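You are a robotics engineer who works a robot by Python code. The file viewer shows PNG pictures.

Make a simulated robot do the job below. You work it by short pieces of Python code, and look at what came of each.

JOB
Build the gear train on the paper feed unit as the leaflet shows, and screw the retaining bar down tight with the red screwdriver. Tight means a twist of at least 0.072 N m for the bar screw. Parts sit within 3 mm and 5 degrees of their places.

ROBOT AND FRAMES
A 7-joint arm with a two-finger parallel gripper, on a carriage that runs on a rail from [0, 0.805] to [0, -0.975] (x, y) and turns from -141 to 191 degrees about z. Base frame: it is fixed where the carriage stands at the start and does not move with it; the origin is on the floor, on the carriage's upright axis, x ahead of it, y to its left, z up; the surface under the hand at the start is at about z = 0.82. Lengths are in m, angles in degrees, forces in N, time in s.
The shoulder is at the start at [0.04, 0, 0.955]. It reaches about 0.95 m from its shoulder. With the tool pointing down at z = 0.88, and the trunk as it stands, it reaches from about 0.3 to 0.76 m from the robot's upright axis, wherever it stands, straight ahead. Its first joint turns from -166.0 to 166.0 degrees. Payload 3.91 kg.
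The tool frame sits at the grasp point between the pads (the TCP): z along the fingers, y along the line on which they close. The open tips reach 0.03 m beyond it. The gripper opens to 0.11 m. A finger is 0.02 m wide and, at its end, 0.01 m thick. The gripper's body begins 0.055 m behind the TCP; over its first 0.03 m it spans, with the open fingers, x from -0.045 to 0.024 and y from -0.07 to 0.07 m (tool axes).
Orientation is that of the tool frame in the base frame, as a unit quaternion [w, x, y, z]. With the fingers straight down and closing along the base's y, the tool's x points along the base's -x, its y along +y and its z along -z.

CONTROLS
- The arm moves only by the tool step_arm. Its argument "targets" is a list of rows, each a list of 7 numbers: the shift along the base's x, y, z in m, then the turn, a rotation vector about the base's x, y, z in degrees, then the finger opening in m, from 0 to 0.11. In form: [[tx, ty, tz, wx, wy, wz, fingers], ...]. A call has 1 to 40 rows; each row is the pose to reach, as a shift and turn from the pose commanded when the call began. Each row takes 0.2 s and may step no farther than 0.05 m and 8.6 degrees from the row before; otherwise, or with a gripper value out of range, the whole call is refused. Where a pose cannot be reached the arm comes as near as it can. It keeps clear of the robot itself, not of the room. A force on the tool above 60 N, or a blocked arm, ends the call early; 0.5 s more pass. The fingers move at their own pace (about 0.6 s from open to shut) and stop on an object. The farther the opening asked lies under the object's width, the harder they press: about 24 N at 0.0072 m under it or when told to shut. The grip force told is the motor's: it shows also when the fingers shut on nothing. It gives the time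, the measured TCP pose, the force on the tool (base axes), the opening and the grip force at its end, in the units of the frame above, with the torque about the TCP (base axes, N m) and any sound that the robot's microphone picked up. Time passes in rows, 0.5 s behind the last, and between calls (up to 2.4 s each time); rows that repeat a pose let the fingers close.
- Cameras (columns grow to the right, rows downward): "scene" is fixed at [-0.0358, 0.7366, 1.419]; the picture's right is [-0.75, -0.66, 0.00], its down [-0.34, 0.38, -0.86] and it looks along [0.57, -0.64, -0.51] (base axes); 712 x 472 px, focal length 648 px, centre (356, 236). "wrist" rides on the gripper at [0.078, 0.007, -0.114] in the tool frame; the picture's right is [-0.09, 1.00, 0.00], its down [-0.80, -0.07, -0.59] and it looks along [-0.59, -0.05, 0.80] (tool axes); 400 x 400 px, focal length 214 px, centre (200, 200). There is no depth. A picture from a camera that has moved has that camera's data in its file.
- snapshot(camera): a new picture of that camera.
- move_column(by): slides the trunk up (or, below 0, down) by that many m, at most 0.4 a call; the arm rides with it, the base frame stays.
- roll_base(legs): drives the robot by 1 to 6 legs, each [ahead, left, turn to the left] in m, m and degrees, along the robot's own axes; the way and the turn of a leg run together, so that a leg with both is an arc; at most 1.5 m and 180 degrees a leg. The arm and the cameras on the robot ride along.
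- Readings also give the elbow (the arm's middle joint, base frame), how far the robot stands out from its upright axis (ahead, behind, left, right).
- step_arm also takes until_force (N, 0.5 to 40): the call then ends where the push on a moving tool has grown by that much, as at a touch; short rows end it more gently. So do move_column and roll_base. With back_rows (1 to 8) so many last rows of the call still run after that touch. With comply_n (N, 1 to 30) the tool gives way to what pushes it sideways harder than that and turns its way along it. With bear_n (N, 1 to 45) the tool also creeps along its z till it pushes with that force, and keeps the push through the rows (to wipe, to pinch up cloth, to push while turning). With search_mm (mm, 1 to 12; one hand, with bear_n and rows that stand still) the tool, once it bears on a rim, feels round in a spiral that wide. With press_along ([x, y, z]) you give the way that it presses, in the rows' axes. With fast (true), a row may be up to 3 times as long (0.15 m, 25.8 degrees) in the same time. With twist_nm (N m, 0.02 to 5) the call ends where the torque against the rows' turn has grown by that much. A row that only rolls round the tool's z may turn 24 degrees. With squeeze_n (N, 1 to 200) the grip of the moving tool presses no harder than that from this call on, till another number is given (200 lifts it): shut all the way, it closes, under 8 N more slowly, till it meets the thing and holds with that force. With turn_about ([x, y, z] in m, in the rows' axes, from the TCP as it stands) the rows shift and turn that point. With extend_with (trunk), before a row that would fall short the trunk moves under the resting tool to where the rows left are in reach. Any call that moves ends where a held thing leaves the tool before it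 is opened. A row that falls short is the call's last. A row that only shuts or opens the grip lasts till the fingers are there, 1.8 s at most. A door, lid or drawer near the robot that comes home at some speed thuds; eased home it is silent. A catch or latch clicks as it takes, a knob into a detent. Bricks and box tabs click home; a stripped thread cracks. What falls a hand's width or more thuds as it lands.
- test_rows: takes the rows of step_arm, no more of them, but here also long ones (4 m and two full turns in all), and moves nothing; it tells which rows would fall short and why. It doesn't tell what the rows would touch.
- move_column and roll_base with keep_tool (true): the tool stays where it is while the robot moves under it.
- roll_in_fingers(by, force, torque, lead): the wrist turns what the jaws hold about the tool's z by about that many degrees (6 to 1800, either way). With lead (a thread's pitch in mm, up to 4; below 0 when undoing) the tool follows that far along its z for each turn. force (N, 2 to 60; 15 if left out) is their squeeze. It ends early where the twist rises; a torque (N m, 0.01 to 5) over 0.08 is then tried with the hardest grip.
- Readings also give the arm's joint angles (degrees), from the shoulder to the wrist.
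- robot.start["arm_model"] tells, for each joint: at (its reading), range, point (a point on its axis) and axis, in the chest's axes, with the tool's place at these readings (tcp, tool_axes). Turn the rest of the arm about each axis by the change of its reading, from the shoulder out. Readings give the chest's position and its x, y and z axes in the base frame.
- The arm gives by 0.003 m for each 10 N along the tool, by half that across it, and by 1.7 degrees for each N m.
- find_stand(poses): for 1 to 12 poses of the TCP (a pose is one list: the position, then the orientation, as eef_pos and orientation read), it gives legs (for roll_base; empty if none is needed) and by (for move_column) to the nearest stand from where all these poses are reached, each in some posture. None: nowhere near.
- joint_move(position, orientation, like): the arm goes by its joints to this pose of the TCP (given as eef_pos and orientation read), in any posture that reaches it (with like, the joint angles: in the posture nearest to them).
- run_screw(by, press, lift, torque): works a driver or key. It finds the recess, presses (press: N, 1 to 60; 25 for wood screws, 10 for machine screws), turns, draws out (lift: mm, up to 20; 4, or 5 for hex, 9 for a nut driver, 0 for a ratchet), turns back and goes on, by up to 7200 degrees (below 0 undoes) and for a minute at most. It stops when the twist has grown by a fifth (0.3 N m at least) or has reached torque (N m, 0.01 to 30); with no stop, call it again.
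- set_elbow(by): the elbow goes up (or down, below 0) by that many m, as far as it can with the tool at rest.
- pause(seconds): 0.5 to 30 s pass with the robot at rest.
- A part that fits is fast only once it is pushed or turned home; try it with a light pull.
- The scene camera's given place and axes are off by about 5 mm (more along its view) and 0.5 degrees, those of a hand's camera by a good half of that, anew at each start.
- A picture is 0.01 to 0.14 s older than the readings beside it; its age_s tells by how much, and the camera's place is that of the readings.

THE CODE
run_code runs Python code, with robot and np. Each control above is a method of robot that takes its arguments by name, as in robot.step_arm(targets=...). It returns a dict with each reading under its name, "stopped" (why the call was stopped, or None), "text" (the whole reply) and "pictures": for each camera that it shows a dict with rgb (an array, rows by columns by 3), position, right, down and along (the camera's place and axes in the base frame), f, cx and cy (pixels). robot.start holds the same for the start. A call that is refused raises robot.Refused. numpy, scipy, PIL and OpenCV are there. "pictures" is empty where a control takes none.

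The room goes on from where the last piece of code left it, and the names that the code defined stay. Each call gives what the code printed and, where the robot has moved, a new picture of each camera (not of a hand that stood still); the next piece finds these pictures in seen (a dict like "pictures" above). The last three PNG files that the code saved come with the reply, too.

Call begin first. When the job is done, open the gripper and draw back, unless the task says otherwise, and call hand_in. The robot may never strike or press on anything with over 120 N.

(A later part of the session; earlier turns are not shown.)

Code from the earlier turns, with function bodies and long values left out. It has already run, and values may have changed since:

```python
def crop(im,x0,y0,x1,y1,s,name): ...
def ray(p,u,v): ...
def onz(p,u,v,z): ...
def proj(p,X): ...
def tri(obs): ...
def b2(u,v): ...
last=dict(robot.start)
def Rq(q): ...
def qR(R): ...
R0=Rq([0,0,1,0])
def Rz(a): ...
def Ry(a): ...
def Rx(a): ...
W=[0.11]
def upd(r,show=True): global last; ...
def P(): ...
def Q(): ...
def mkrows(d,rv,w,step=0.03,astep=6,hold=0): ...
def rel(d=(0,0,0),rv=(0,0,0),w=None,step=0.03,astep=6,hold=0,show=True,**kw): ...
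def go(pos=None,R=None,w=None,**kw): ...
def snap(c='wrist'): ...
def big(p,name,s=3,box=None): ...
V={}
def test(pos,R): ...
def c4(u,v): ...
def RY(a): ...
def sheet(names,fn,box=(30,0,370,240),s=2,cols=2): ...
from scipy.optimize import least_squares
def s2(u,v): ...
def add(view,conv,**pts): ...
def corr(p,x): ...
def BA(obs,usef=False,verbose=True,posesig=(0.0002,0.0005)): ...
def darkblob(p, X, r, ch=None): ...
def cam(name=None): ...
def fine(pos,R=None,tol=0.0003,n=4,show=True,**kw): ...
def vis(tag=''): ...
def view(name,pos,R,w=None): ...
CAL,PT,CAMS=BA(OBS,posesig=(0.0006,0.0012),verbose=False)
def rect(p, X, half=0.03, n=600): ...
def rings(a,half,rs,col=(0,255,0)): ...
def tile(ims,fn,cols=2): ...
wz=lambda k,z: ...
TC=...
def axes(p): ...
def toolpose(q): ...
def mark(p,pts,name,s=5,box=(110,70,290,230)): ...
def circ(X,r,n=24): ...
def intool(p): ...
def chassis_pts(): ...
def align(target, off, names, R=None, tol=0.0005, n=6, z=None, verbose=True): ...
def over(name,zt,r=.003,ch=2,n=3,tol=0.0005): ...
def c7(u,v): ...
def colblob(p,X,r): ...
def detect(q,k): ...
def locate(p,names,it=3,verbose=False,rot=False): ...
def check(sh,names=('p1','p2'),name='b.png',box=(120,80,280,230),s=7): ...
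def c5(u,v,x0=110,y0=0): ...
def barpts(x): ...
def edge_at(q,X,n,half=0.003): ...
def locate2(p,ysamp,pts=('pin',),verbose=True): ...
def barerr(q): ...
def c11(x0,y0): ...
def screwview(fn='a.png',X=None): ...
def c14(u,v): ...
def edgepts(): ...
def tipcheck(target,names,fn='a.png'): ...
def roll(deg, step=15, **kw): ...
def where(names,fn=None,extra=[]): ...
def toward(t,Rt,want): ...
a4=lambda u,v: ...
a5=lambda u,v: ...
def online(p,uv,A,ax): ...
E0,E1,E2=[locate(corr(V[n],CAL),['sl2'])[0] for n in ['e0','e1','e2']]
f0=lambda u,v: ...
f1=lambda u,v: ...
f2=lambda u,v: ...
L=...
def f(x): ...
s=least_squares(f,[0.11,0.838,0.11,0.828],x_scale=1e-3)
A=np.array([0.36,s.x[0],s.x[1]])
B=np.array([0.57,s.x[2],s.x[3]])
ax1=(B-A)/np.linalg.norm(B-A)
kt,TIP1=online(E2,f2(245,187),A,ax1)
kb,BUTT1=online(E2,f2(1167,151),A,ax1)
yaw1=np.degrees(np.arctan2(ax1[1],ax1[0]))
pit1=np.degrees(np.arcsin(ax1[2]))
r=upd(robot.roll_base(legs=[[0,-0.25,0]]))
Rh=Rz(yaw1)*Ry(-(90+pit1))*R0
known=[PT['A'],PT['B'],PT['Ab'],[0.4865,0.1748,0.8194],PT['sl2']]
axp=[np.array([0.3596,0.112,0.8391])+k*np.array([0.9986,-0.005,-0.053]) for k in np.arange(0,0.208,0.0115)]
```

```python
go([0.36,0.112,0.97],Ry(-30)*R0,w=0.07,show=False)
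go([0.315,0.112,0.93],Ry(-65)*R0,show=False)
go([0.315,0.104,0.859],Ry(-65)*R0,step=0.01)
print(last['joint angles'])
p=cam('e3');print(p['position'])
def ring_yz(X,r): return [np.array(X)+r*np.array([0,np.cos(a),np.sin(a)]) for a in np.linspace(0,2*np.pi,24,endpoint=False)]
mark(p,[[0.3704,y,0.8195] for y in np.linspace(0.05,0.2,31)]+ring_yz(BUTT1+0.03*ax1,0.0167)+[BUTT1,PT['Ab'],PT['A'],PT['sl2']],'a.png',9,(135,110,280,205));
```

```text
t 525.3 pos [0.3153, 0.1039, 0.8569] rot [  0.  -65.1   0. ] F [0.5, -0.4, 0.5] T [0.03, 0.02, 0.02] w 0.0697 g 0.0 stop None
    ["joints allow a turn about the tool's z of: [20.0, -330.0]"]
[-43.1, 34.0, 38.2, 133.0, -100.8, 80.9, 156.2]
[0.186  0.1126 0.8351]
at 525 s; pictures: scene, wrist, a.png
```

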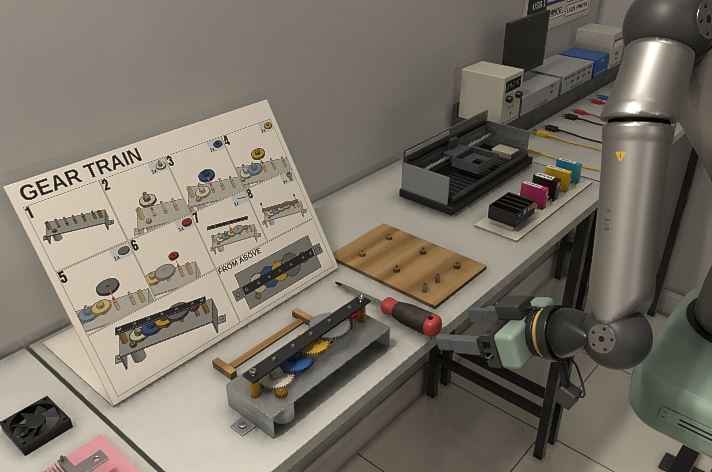

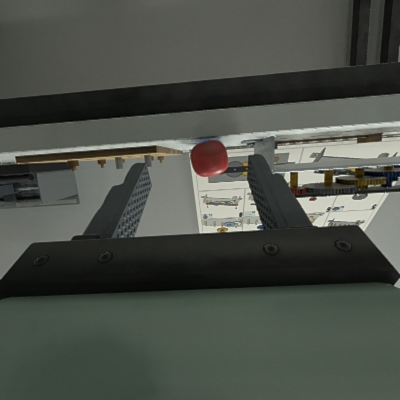

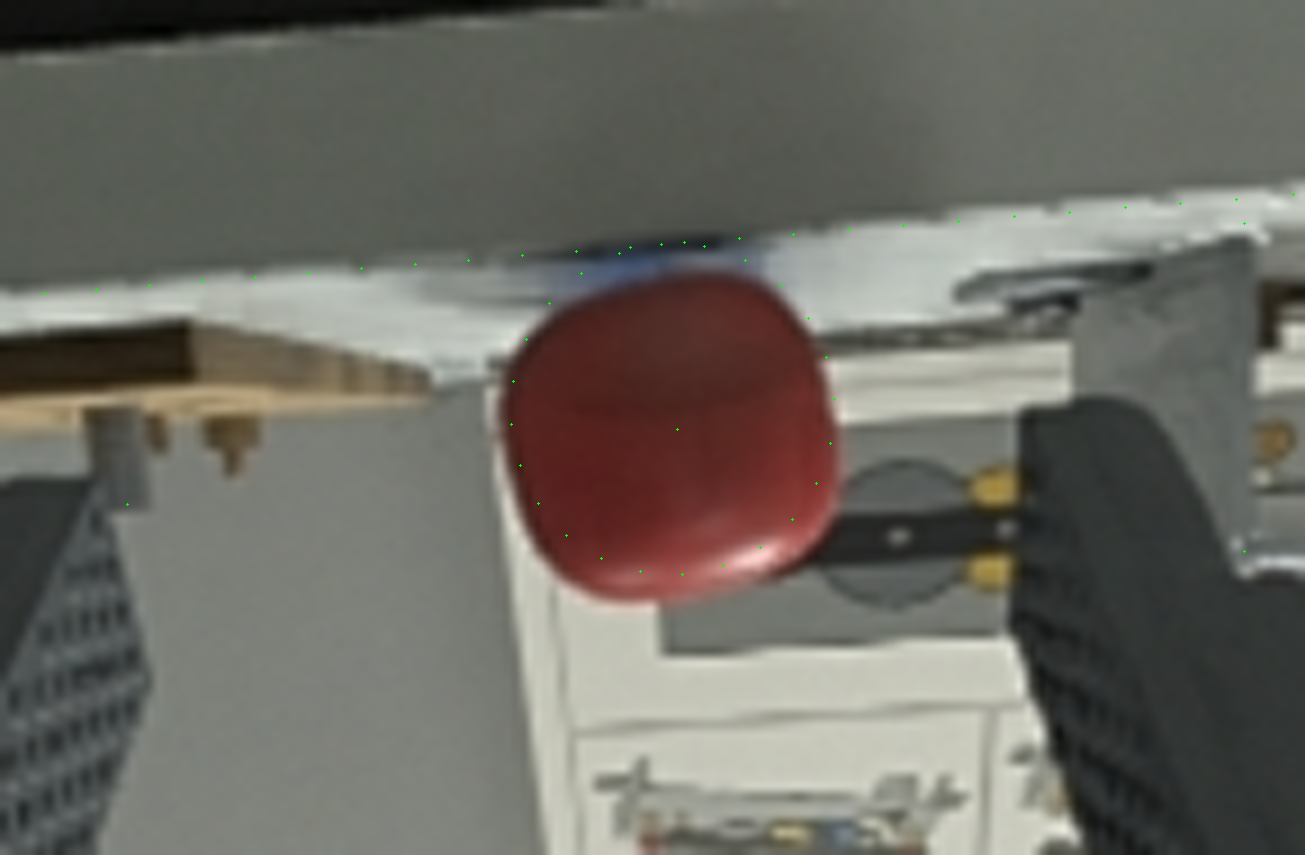

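```python
BUTT=np.array([0.3596,0.1127,0.8373]);axd=np.array([0.9985,-0.008,-0.0535]);axd/=np.linalg.norm(axd)
Rh=Rz(-0.46)*Ry(-(90-3.07))*R0
print(Rh.apply([0,0,1]),axd)
yoff=Rh.apply([0,0.0006,0])
def avgpos():
    p=cam();return (P()+toolpose(p)[0])/2
go(BUTT-0.045*axd-yoff+[0,0,0.012],Rh,w=0.048,astep=4)
go(BUTT-0.04*axd-yoff,Rh,step=0.004)
t=avgpos();print(t,(BUTT-0.04*axd-yoff-t)*1000)
big(snap('scene'),'b.png',5,(330,250,560,400))
```

```text
[ 0.9985 -0.008  -0.0536] [ 0.9985 -0.008  -0.0535]
t 527.1 pos [0.3135, 0.1113, 0.8533] rot [ -0.1 -86.8  -0.3] F [-0.2, -0.1, 0.2] T [0.02, 0.01, 0.03] w 0.0473 g 0.0 stop None
    ["joints allow a turn about the tool's z of: [10.0, -340.0]"]
t 528.3 pos [0.3209, 0.1122, 0.8393] rot [ -0.1 -86.8  -0.3] F [0.1, 0.1, -0.4] T [-0.01, 0.03, 0.02] w 0.0473 g 0.1 stop None
    ["joints allow a turn about the tool's z of: [10.0, -340.0]"]
[0.3207 0.1124 0.8387] [-1.0115  0.0062  0.7606]
at 528 s; pictures: scene, wrist, b.png
```

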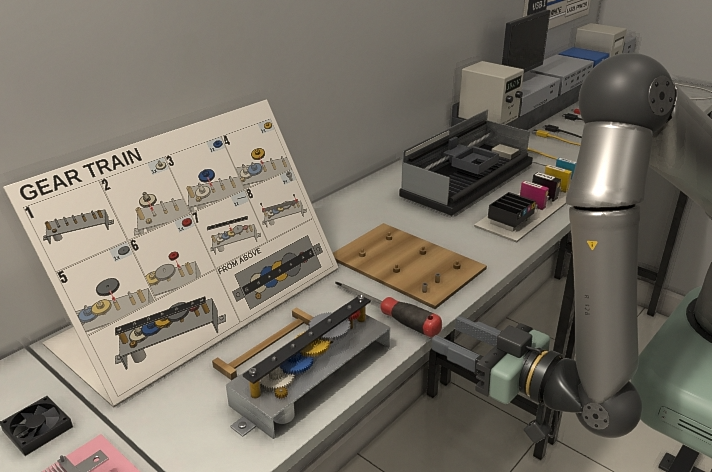

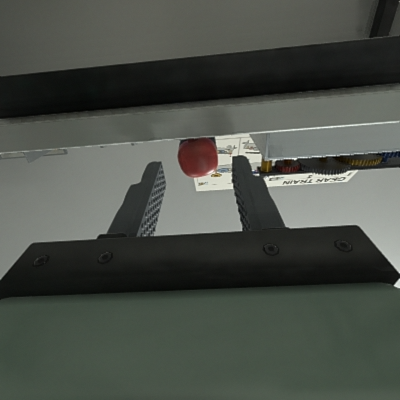

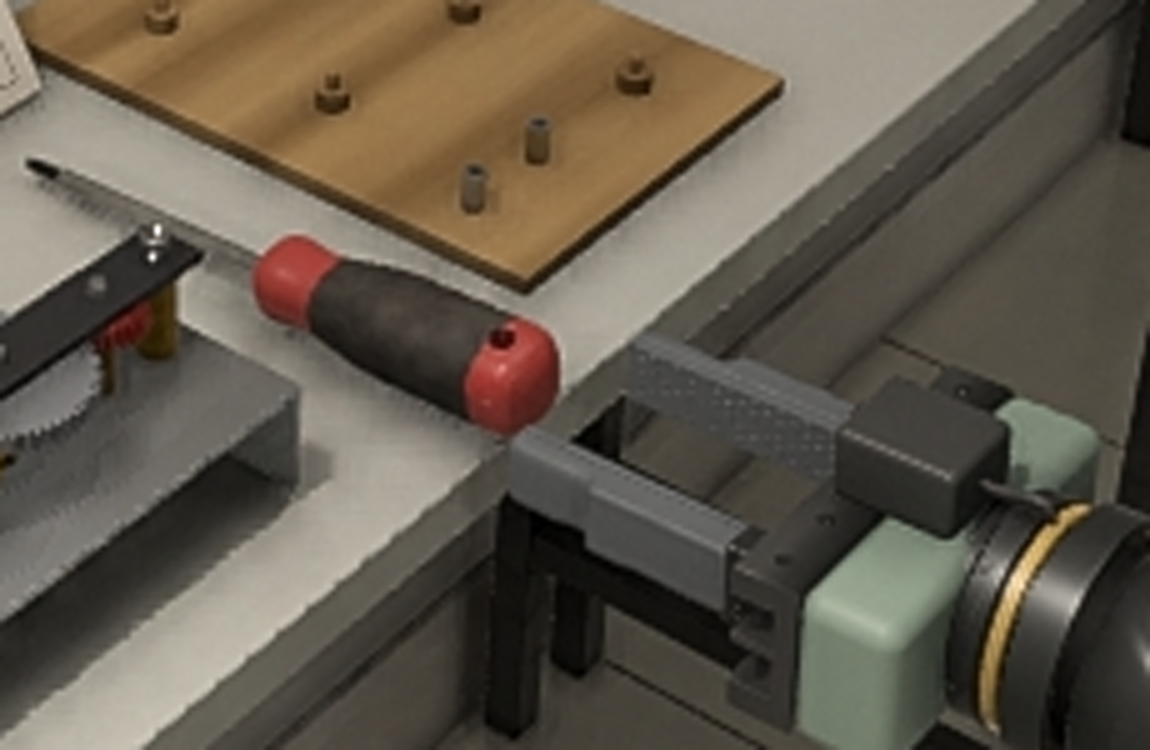

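```python
Tg=BUTT+0.038*axd-yoff
rel(Tg-t,step=0.004,until_force=4)
for i in range(4):
    t=avgpos();e=Tg-t;print(t,(e*1000).round(1),(Rh*Q().inv()).as_rotvec(degrees=True).round(2))
    if abs(e[2])<0.0005 and abs(e[1])<0.001: break
    if i<3: rel(e*0.8,show=False)
big(snap('scene'),'b.png',5,(330,250,560,400))
```

```text
t 533.4 pos [0.3964, 0.1126, 0.835] rot [ -0.1 -86.8  -0.4] F [-0.3, -0.2, 1.3] T [0.01, 0.01, -0.02] w 0.0473 g 0.0 stop None
    ["joints allow a turn about the tool's z of: [20.0, -350.0]"]
[0.3969 0.1121 0.8354] [ 0.7 -0.3 -0.2] [-0.15 -0.17 -0.13]
at 533 s; pictures: scene, wrist, b.png
```

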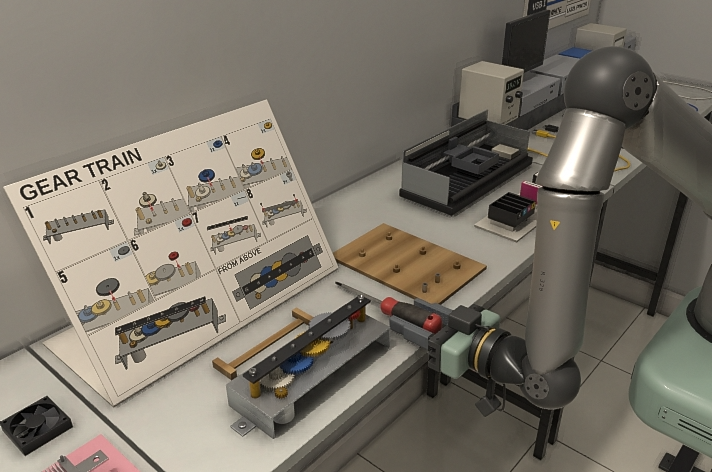

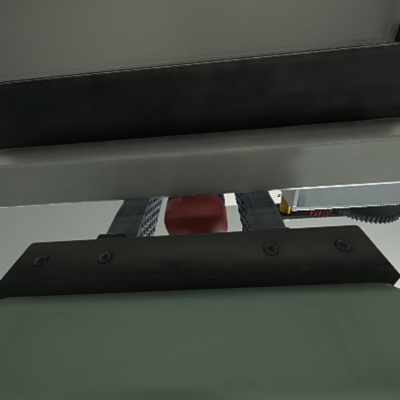

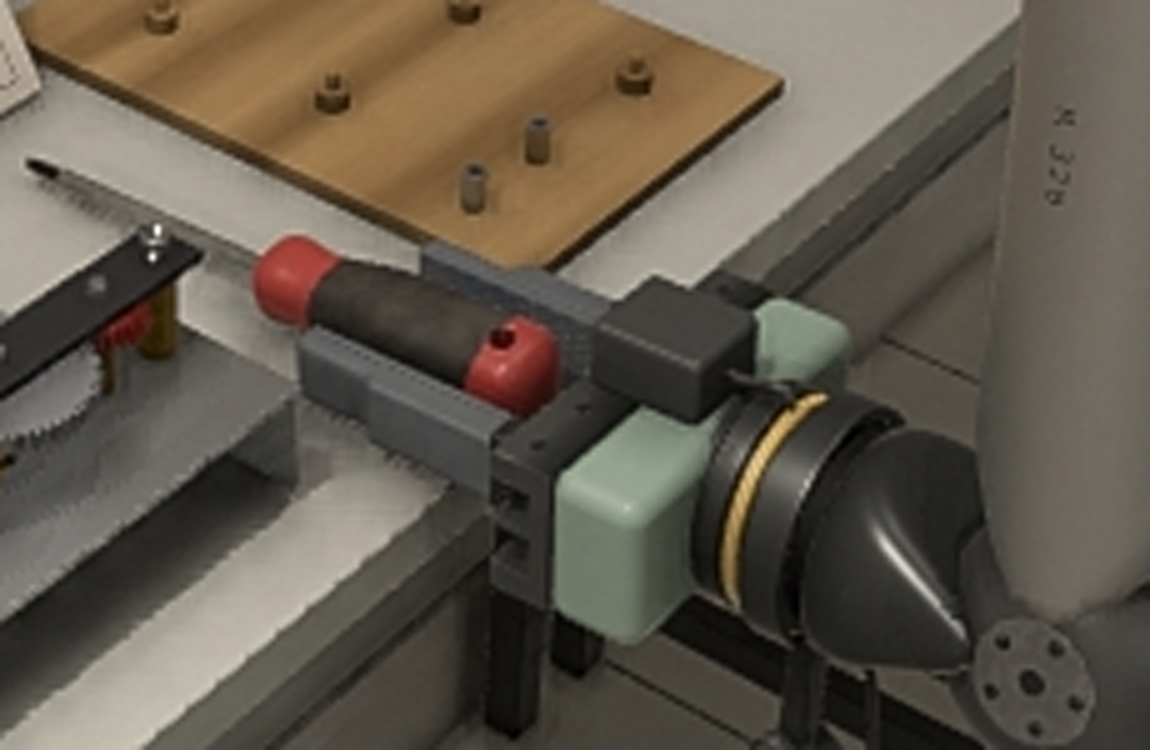

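```python
rel(w=0.039,hold=1,show=False,squeeze_n=200)
rel(w=0.0,hold=3)
Tside=avgpos();Rside=Q();print(Tside)
rel([0,0,0.02],step=0.004)
rel([0,0,0.10],step=0.015)
p=cam('h1')
go([0.41,0.11,1.10],Ry(-60)*R0,step=0.02,astep=4,show=False)
go([0.44,0.11,1.10],RY(0),step=0.02,astep=4)
print(last['joint angles'])
p=cam('h2')
axl=[[0,0.0006,z] for z in np.arange(0.03,0.171,0.01)]
tile([mark(intool(V[n]),axl,None,7,(155,90,245,235)) for n in ['h1','h2']],'a.png')
```

```text
t 535.4 pos [0.3964, 0.1126, 0.835] rot [ -0.1 -86.8  -0.3] F [0.3, -0.1, 1.0] T [-0.02, -0.01, -0.03] w 0.0332 g 24.1 stop None
    ['mean force: [0.06, -0.36, 0.04]', "joints allow a turn about the tool's z of: [20.0, -350.0]"]
[0.3969 0.1121 0.8354]
t 536.9 pos [0.3968, 0.1126, 0.8569] rot [ -0.3 -86.6  -0.5] F [0.0, -0.9, -1.1] T [-0.01, 0.02, 0.04] w 0.0332 g 24.2 stop None
    ["joints allow a turn about the tool's z of: [10.0, -340.0]"]
t 538.8 pos [0.396, 0.1121, 0.9535] rot [ -0.3 -87.2  -0.3] F [-0.1, -0.2, -1.4] T [0.02, 0.05, -0.01] w 0.0332 g 24.2 stop None
    ["joints allow a turn about the tool's z of: [20.0, -330.0]"]
t 544.1 pos [0.4418, 0.1112, 1.1002] rot [-0.2  0.   0.1] F [-0.4, -0.5, -0.8] T [0.02, -0.06, 0.0] w 0.0332 g 24.6 stop None
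    ["joints allow a turn about the tool's z of: [130.0, -250.0]"]
[-21.0, 25.0, 33.2, 71.3, -13.5, 87.7, 51.4]
at 544 s; pictures: scene, wrist, a.png
```

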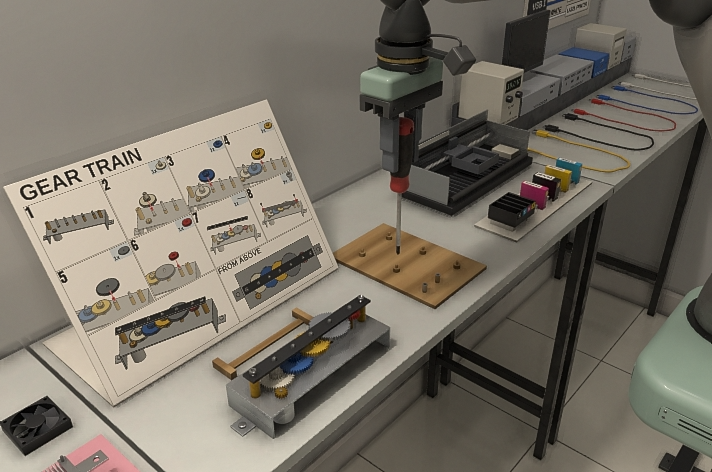

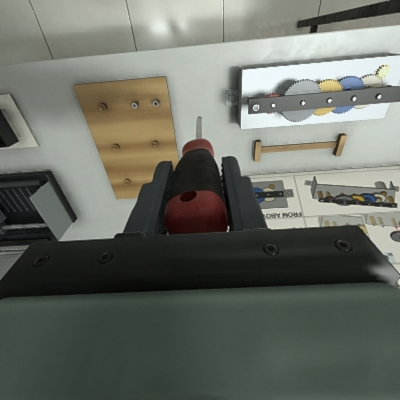

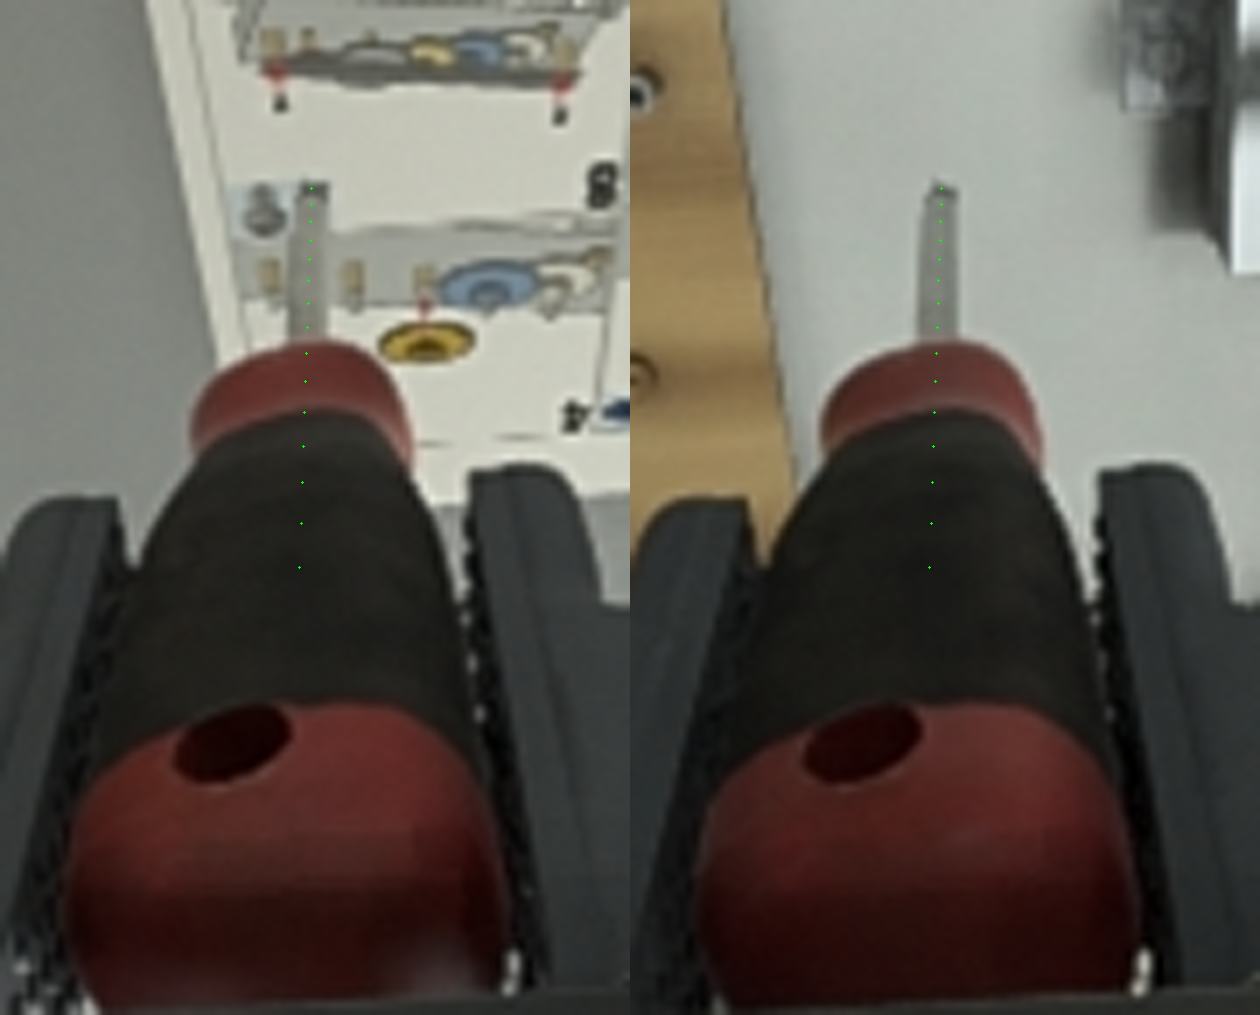

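```python
import inspect
print(P(), Q(), W)
print(last['text'])
print({k:np.round(v,4) for k,v in PT.items()})
print(TC)
```

```text
[0.4418 0.1112 1.1002] Rotation.from_matrix(array([[-1.   , -0.002,  0.   ],
                            [-0.002,  1.   , -0.004],
                            [ 0.   , -0.004, -1.   ]])) [0.0]
time: 544.1
eef_pos: [0.4418, 0.1112, 1.1002]
orientation: [0.0, -0.001, 1.0, -0.002]
force: [-0.4, -0.5, -0.8]
wrist_torque: [0.02, -0.06, 0.0]
width: 0.0332
grip_force: 24.6
joint angles: [-21.0, 25.0, 33.2, 71.3, -13.5, 87.7, 51.4]
elbow: [0.2106, -0.1644, 1.2854]
joints allow a turn about the tool's z of: [130.0, -250.0]
trunk travel left (down, up): [-0.398, 0.192]
robot x, y, heading: [-0.0023, -0.2494, -0.9]
stands out: [0.492, 0.209, 1.267, 0.936]
chest position: [0.0015, -0.251, 0.9524]
chest axes: [[0.9999, -0.0123, -0.0001], [0.0123, 0.9999, -0.0001], [0.0001, 0.0001, 1.0]]
{'A': array([0.4029, 0.1748, 0.8541]), 'Ab': array([0.4034, 0.1752, 0.8193]), 'B': array([0.4864, 0.1748, 0.8548]), 'C': array([0.4032, 0.3985, 0.8548]), 'Cb': array([0.4039, 0.3984, 0.8194]), 'D': array([0.4866, 0.3983, 0.8543]), 'bc': array([ 0.4048, -0.0883,  0.8249]), 'blue': array([0.3975, 0.1152, 0.8389]), 'g0': array([ 0.4389, -0.0497,  0.8415]), 'g1': array([ 0.5094, -0.0504,  0.8387]), 'g2': array([0.5095, 0.0239, 0.8371]), 'g3': array([ 0.5856, -0.0502,  0.8355]), 'grey': array([0.5449, 0.1889, 0.8406]), 'h0': array([0.5406, 0.3858, 0.8334]), 'h1': array([0.5403, 0.3516, 0.8345]), 'h2': array([0.5403, 0.3194, 0.8342]), 'h3': array([0.5401, 0.2872, 0.8343]), 'h4': array([0.5398, 0.2522, 0.8347]), 'p1': array([0.4451, 0.3855, 0.8851]), 'p2': array([0.4447, 0.1881, 0.885 ]), 'pin': array([0.4195, 0.3659, 0.8633]), 'red': array([ 0.5319, -0.1141,  0.8261]), 's1':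 array([0.445 , 0.3516, 0.8913]), 's2': array([0.445 , 0.3194, 0.8913]), 's3': array([0.4449, 0.2873, 0.8913]), 's4': array([0.4448, 0.2522, 0.8913]), 's5': array([0.4448, 0.2122, 0.8913]), 'scr1': array([ 0.4154, -0.1265,  0.8318]), 'scr2': array([0.4793, 0.3127, 0.8287]), 'sl1': array([0.4394, 0.0062, 0.8415]), 'sl2': array([0.4394, 0.0409, 0.8411]), 'white': array([0.5611, 0.0093, 0.8545]), 'yel': array([0.3853, 0.2292, 0.832 ])}
{'position': array([ 0.0739,  0.0094, -0.1067]), 'right': array([-0.0837,  0.9965,  0.0051]), 'down': array([-0.8028, -0.0644, -0.5927]), 'along': array([-0.5903, -0.0537,  0.8054]), 'f': np.float64(214.3), 'cx': 200.0, 'cy': 200.0}
at 544 s; pictures: none, as the robot has not moved
```

```python
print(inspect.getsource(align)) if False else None
r=rel((0,0,0.02))
p=cam()
big(p,'a.png',2)
s=snap('scene')
big(s,'b.png',2)
```

```text
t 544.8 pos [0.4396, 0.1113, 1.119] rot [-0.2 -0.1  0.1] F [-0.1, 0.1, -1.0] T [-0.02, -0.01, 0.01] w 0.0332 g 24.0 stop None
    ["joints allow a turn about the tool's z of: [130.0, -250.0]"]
at 545 s; pictures: scene, wrist, a.png, b.png
```

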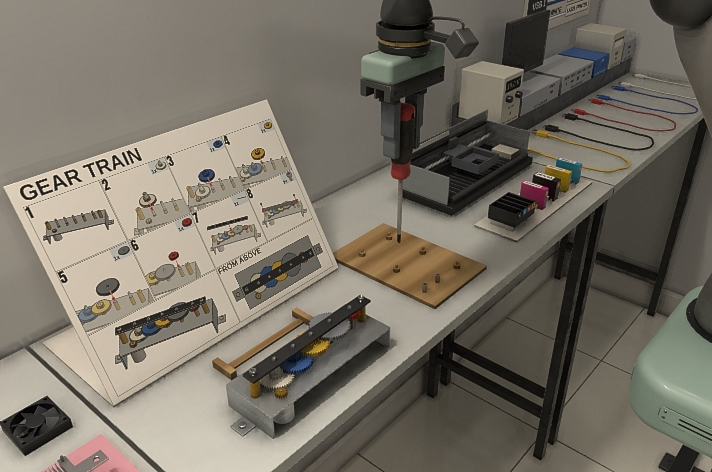

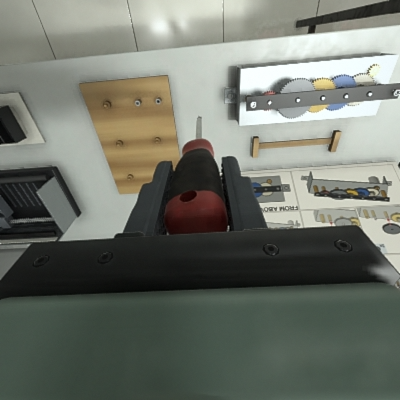

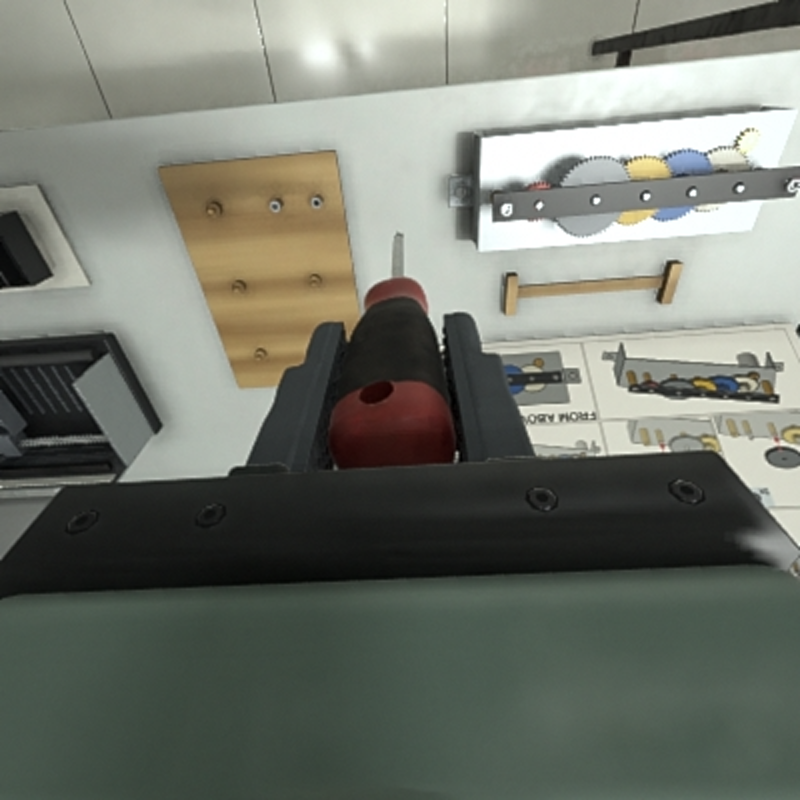

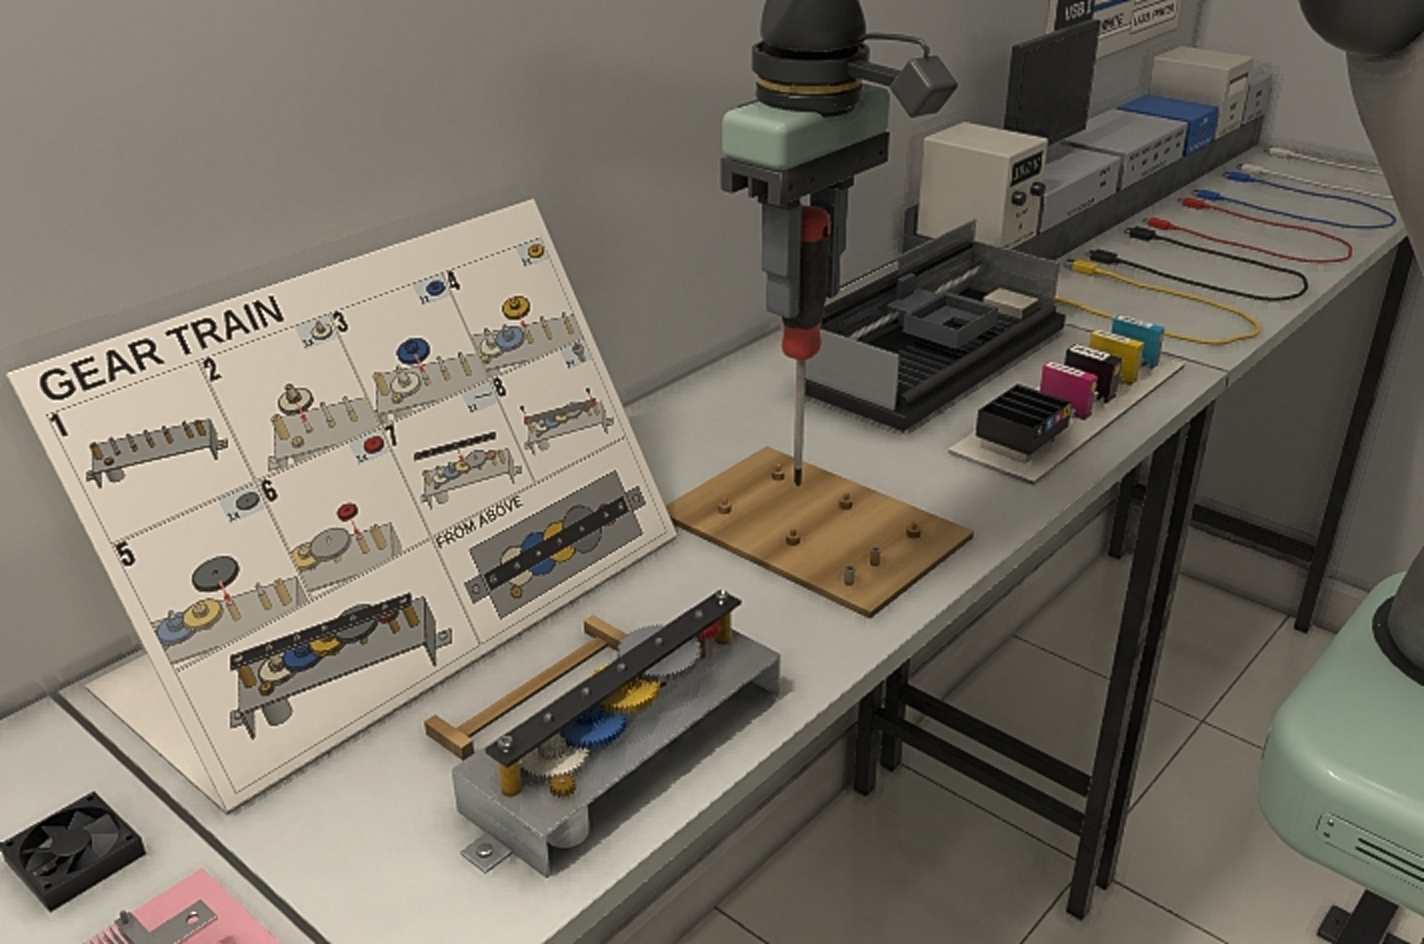

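```python
r=robot.roll_base(legs=[[0,0.25,0]],keep_tool=True); upd(r); print(r['text'])
go((0.4447,0.1881,1.10),RY(0))
p=cam(); 
print(P())
big(p,'a.png',6,(140,70,300,170))
s=snap('scene')
big(s,'b.png',5,(300,220,420,340))
```

```text
t 550.2 pos [0.4407, 0.1087, 1.1174] rot [-0.2  0.   0.3] F [-0.4, -0.1, -1.4] T [-0.01, -0.01, 0.0] w 0.0332 g 24.2 stop None
time: 550.2
eef_pos: [0.4407, 0.1087, 1.1174]
orientation: [0.0, -0.003, 1.0, -0.002]
force: [-0.4, -0.1, -1.4]
wrist_torque: [-0.01, -0.01, 0.0]
width: 0.0332
grip_force: 24.2
joint angles: [7.2, 2.7, 24.7, 94.7, -1.4, 82.8, 16.8]
elbow: [0.0921, 0.0047, 1.3311]
trunk travel left (down, up): [-0.398, 0.192]
robot x, y, heading: [-0.0004, -0.0051, -0.1]
stands out: [0.488, 0.209, 1.021, 1.181]
chest position: [-0.0, -0.0042, 0.9533]
chest axes: [[1.0, -0.0076, 0.0], [0.0076, 1.0, -0.0003], [0.0, 0.0003, 1.0]]
t 551.8 pos [0.4443, 0.1905, 1.1022] rot [0. 0. 0.] F [0.2, 0.6, -0.9] T [0.0, -0.01, -0.03] w 0.0332 g 24.3 stop None
    ["joints allow a turn about the tool's z of: [140.0, -250.0]"]
[0.4443 0.1905 1.1022]
at 552 s; pictures: scene, wrist, a.png, b.png
```

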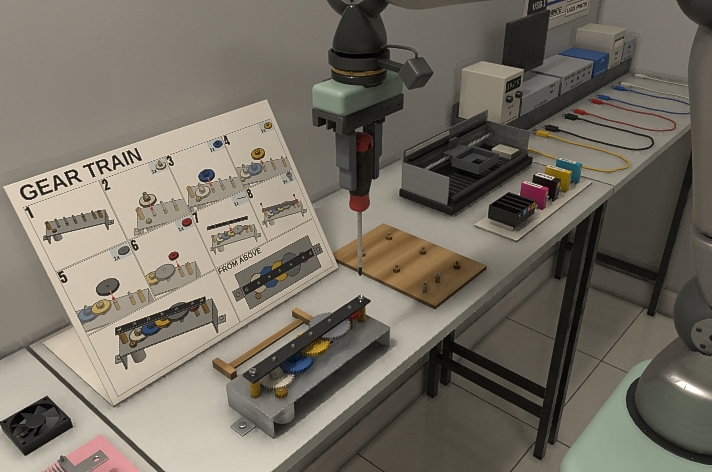

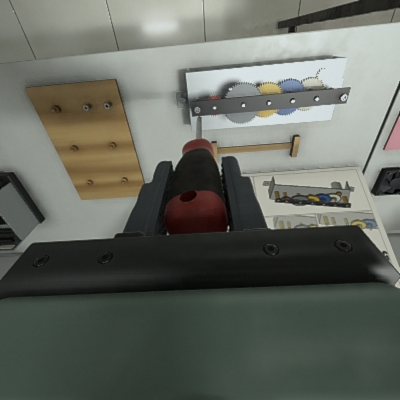

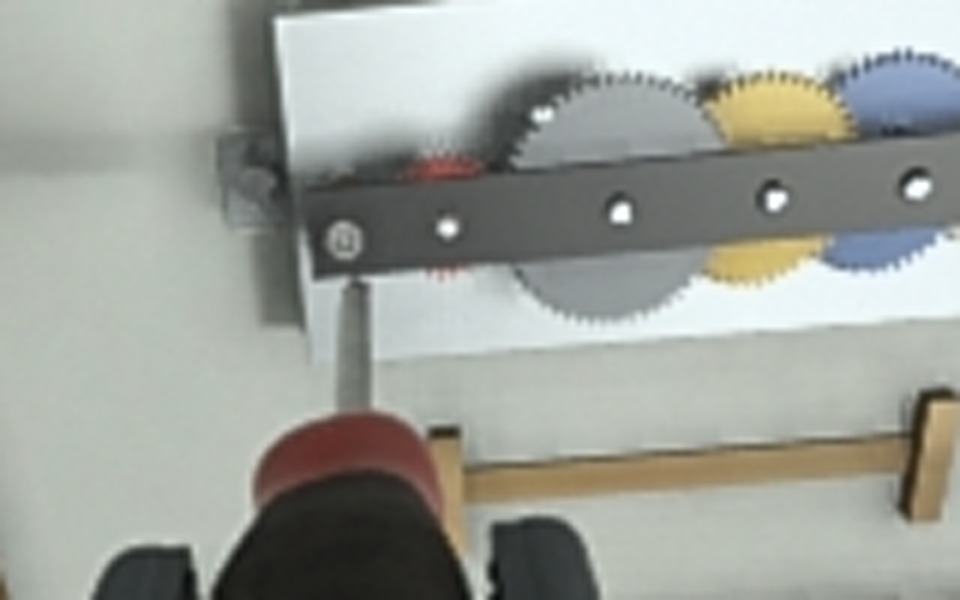

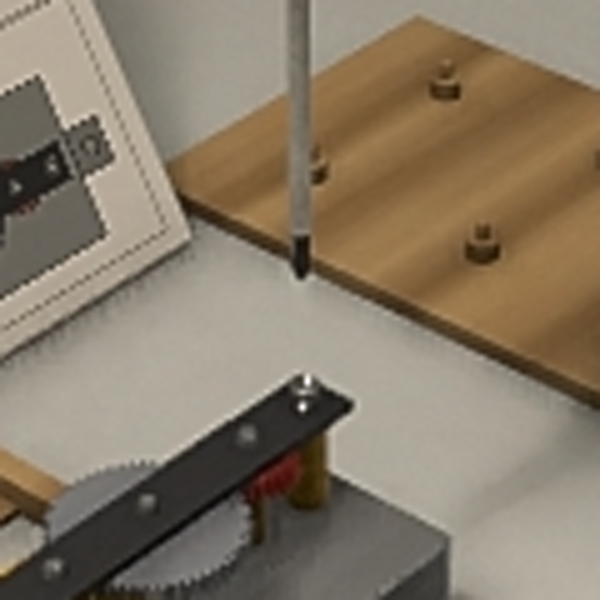

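```python
TIP=np.array([0,0.0006,0.1695])
def tipw():
    return P()+Q().apply(TIP)
go((0.4447,0.1881-0.0006,1.077),RY(0))
p=cam(); s=snap('scene')
h2=np.array([0.4447,0.1881,0.8945])
t=tipw(); print(P(),t)
mark(p,[h2,t,PT['s5'],PT['s4'],PT['s3']],'a.png',10,(170,85,270,145))
mark(s,[h2,t,PT['s5'],PT['s4'],PT['s3']],'b.png',10,(320,265,390,335))
print(proj(p,h2),proj(p,t),proj(s,h2),proj(s,t))
```

```text
t 552.5 pos [0.4451, 0.1842, 1.0746] rot [ 0.  -0.1  0. ] F [0.1, 0.4, -1.9] T [-0.01, 0.01, 0.01] w 0.0332 g 24.2 stop None
    ["joints allow a turn about the tool's z of: [140.0, -250.0]"]
[0.4451 0.1842 1.0746] [0.4454 0.1848 0.9051]
[200.9677 113.0348] [198.3501 116.1633] [358.7903 293.6566] [359.9874 286.114 ]
at 552 s; pictures: scene, wrist, a.png, b.png
```

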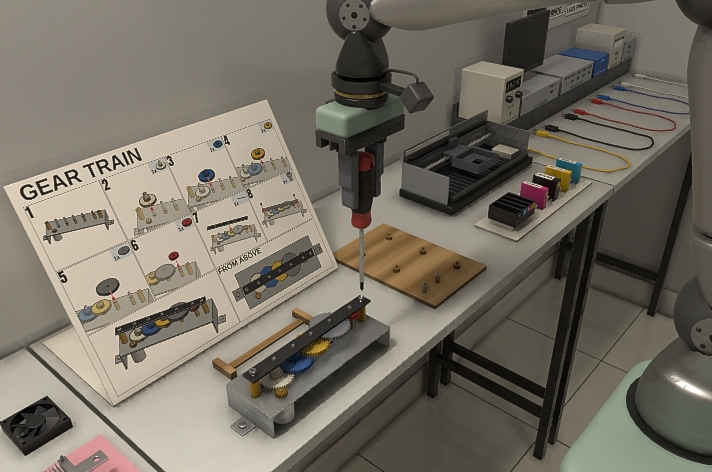

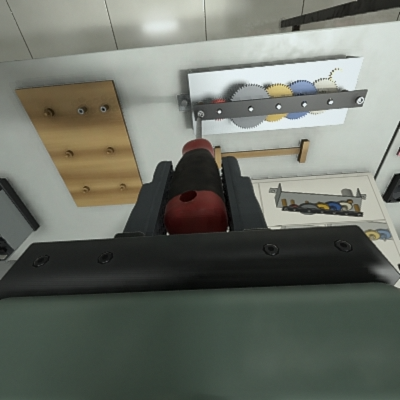

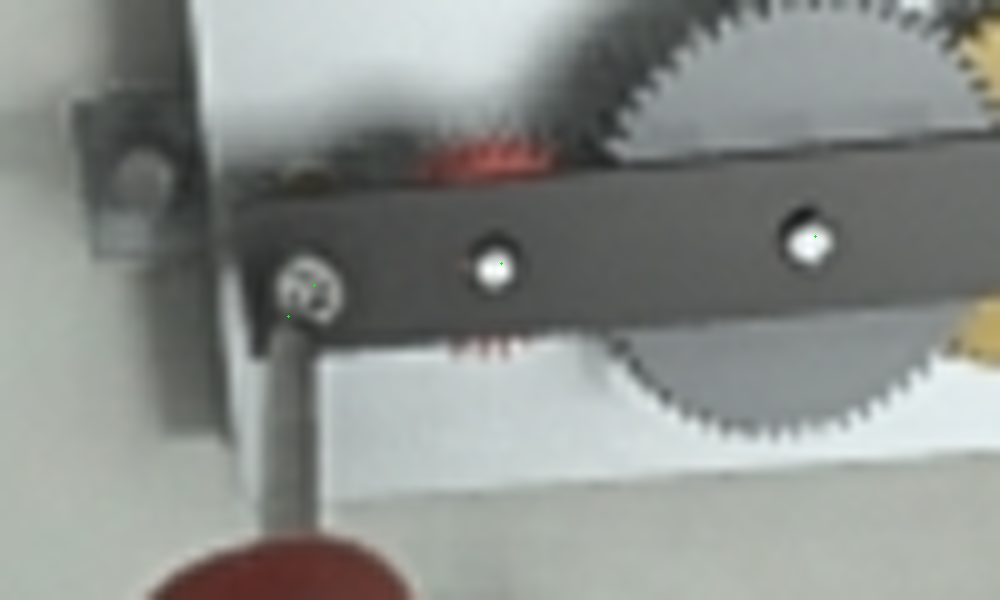

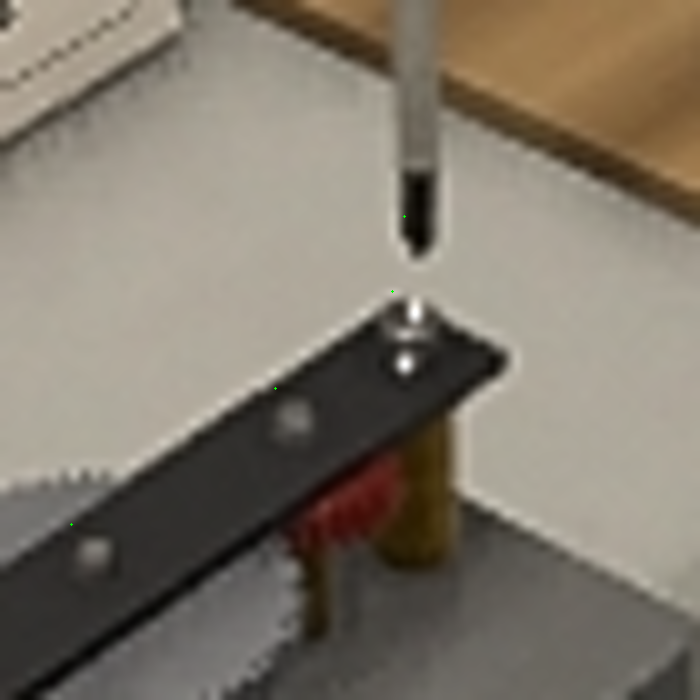

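```python
print(align.__doc__, locate.__doc__)
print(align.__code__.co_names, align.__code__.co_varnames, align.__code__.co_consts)
res=align(h2,TIP,['s2','s3','s4','s5'],R=RY(0),tol=0.0006,n=5,z=1.075)
print(res)
p=cam(); s=snap('scene')
t=tipw(); print(P(),t)
mark(p,[h2,t,PT['s5'],PT['s4'],PT['s3']],'a.png',10,(170,85,270,145))
mark(s,[h2,t,PT['s5'],PT['s4'],PT['s3']],'b.png',10,(320,265,390,335))
```

```text
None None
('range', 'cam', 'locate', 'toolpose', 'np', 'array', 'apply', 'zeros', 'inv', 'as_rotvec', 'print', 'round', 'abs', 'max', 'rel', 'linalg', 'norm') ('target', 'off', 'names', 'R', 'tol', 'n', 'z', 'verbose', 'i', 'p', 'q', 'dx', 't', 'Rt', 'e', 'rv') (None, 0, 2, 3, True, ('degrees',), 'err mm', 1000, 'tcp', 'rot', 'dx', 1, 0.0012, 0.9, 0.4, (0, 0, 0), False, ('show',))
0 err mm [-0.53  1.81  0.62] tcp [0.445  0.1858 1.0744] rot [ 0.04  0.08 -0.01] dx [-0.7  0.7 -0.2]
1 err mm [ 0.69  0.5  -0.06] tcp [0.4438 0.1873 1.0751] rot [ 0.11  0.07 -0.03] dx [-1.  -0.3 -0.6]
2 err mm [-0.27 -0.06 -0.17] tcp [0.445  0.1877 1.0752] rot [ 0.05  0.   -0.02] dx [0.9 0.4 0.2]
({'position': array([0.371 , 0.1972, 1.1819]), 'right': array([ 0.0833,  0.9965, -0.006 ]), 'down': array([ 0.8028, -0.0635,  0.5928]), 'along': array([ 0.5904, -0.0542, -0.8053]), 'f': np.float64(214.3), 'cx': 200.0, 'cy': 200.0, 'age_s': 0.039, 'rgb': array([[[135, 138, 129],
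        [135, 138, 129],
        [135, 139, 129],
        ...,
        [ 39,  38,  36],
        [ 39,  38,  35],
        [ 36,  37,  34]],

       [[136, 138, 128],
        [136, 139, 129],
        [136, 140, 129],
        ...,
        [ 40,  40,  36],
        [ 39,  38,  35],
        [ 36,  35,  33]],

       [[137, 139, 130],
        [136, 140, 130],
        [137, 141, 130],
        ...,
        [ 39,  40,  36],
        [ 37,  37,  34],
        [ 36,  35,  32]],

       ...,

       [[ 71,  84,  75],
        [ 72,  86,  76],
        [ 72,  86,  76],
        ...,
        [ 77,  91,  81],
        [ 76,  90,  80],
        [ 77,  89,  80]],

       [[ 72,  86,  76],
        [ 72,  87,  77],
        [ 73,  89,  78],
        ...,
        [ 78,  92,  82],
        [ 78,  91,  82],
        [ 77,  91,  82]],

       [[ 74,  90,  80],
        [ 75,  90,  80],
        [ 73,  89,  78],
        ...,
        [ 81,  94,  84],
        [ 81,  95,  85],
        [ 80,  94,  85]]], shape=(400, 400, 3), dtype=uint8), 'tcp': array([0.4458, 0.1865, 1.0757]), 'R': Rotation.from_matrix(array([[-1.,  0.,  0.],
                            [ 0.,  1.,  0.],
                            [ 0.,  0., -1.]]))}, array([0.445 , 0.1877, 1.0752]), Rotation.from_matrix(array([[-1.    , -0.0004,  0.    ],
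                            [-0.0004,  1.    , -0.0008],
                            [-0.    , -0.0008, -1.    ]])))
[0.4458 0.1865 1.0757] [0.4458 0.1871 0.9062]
at 554 s; pictures: scene, wrist, a.png, b.png
```

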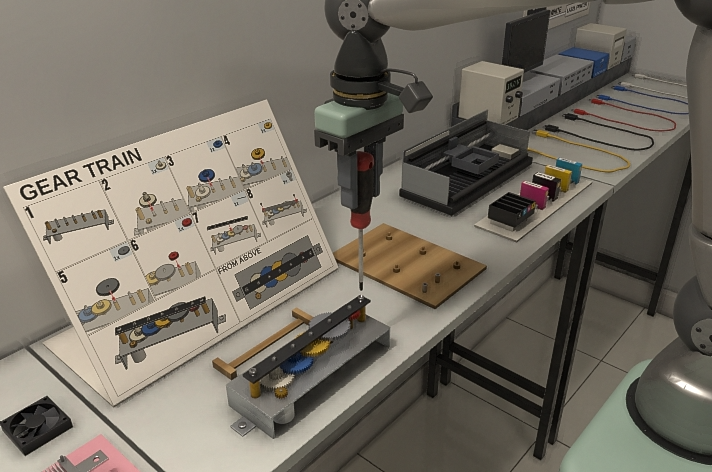

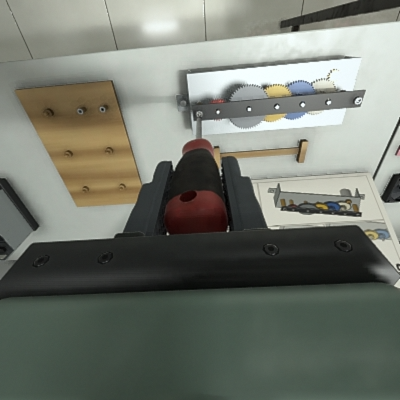

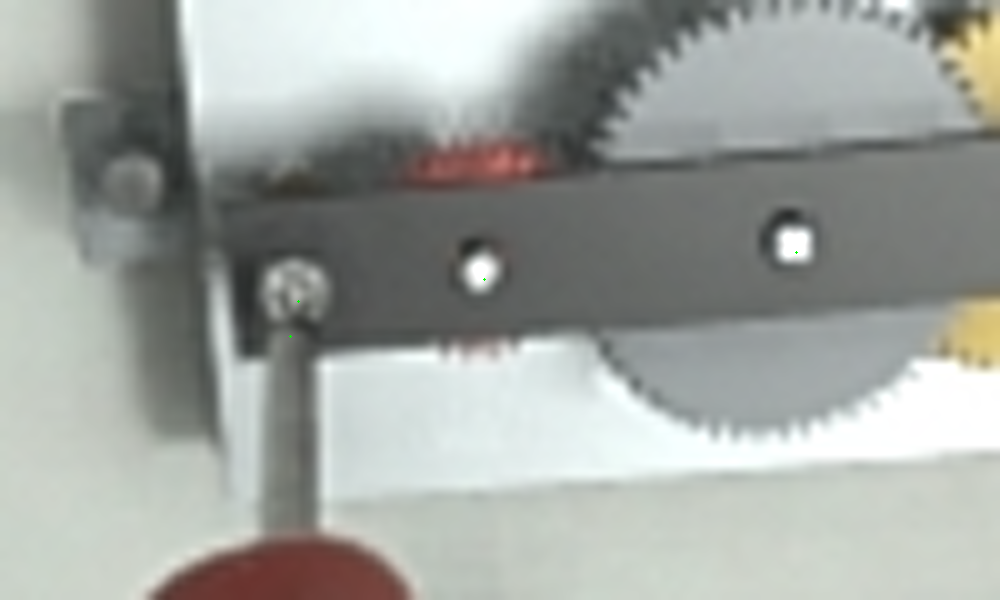

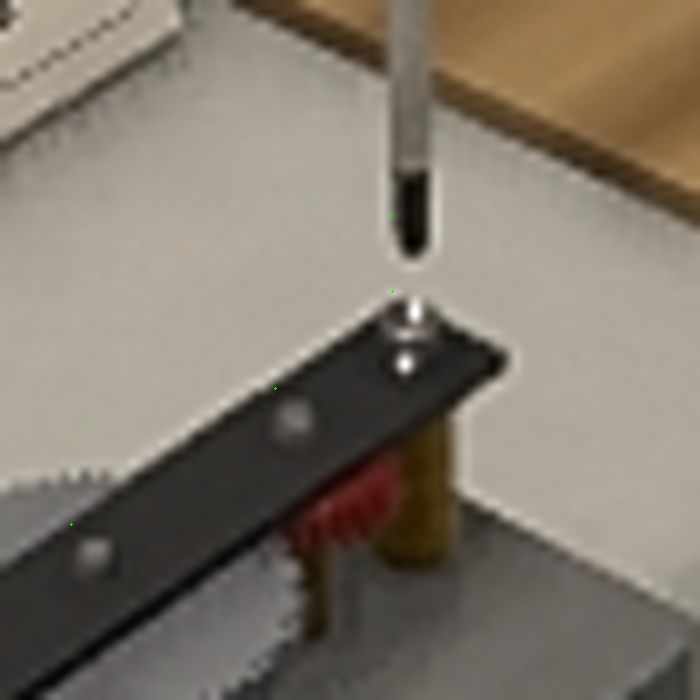

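```python
rel((0,0,-0.004))
r=robot.run_screw(by=3000,press=10,lift=4,torque=0.11); upd(r); print(r['text'])
p=cam(); s=snap('scene')
t=tipw(); print(P(),t)
mark(p,[h2,t,PT['s5'],PT['s4'],PT['s3']],'a.png',10,(170,85,270,145))
mark(s,[h2,t,PT['s5'],PT['s4'],PT['s3']],'b.png',10,(320,265,390,335))
```

```text
t 554.3 pos [0.4458, 0.1868, 1.0736] rot [0. 0. 0.] F [0.2, 0.0, -0.8] T [0.0, 0.02, -0.01] w 0.0332 g 24.7 stop None
    ["joints allow a turn about the tool's z of: [140.0, -250.0]"]
t 617.5 pos [0.4438, 0.1865, 1.067] rot [   0.1   -0.1 -100.4] F [0.4, -0.3, -1.0] T [0.02, 0.0, 0.0] w 0.0332 g 24.3 stop None
    ['turned: 968.0']
time: 617.5
eef_pos: [0.4438, 0.1865, 1.067]
orientation: [0.001, 0.768, 0.64, 0.001]
force: [0.4, -0.3, -1.0]
wrist_torque: [0.02, 0.0, 0.0]
width: 0.0332
grip_force: 24.3
joint angles: [-20.7, 7.8, 5.8, 96.6, -0.9, 75.4, 126.6]
elbow: [0.1222, 0.0317, 1.3232]
trunk travel left (down, up): [-0.398, 0.192]
robot x, y, heading: [-0.0004, -0.0052, -0.1]
stands out: [0.502, 0.209, 1.021, 1.181]
chest position: [-0.0001, -0.0046, 0.9533]
chest axes: [[1.0, -0.0077, 0.0], [0.0077, 1.0, 0.0], [0.0, 0.0, 1.0]]
turned: 968.0
[0.4438 0.1865 1.067 ] [0.4449 0.1863 0.8975]
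at 618 s; pictures: scene, wrist, a.png, b.png
```

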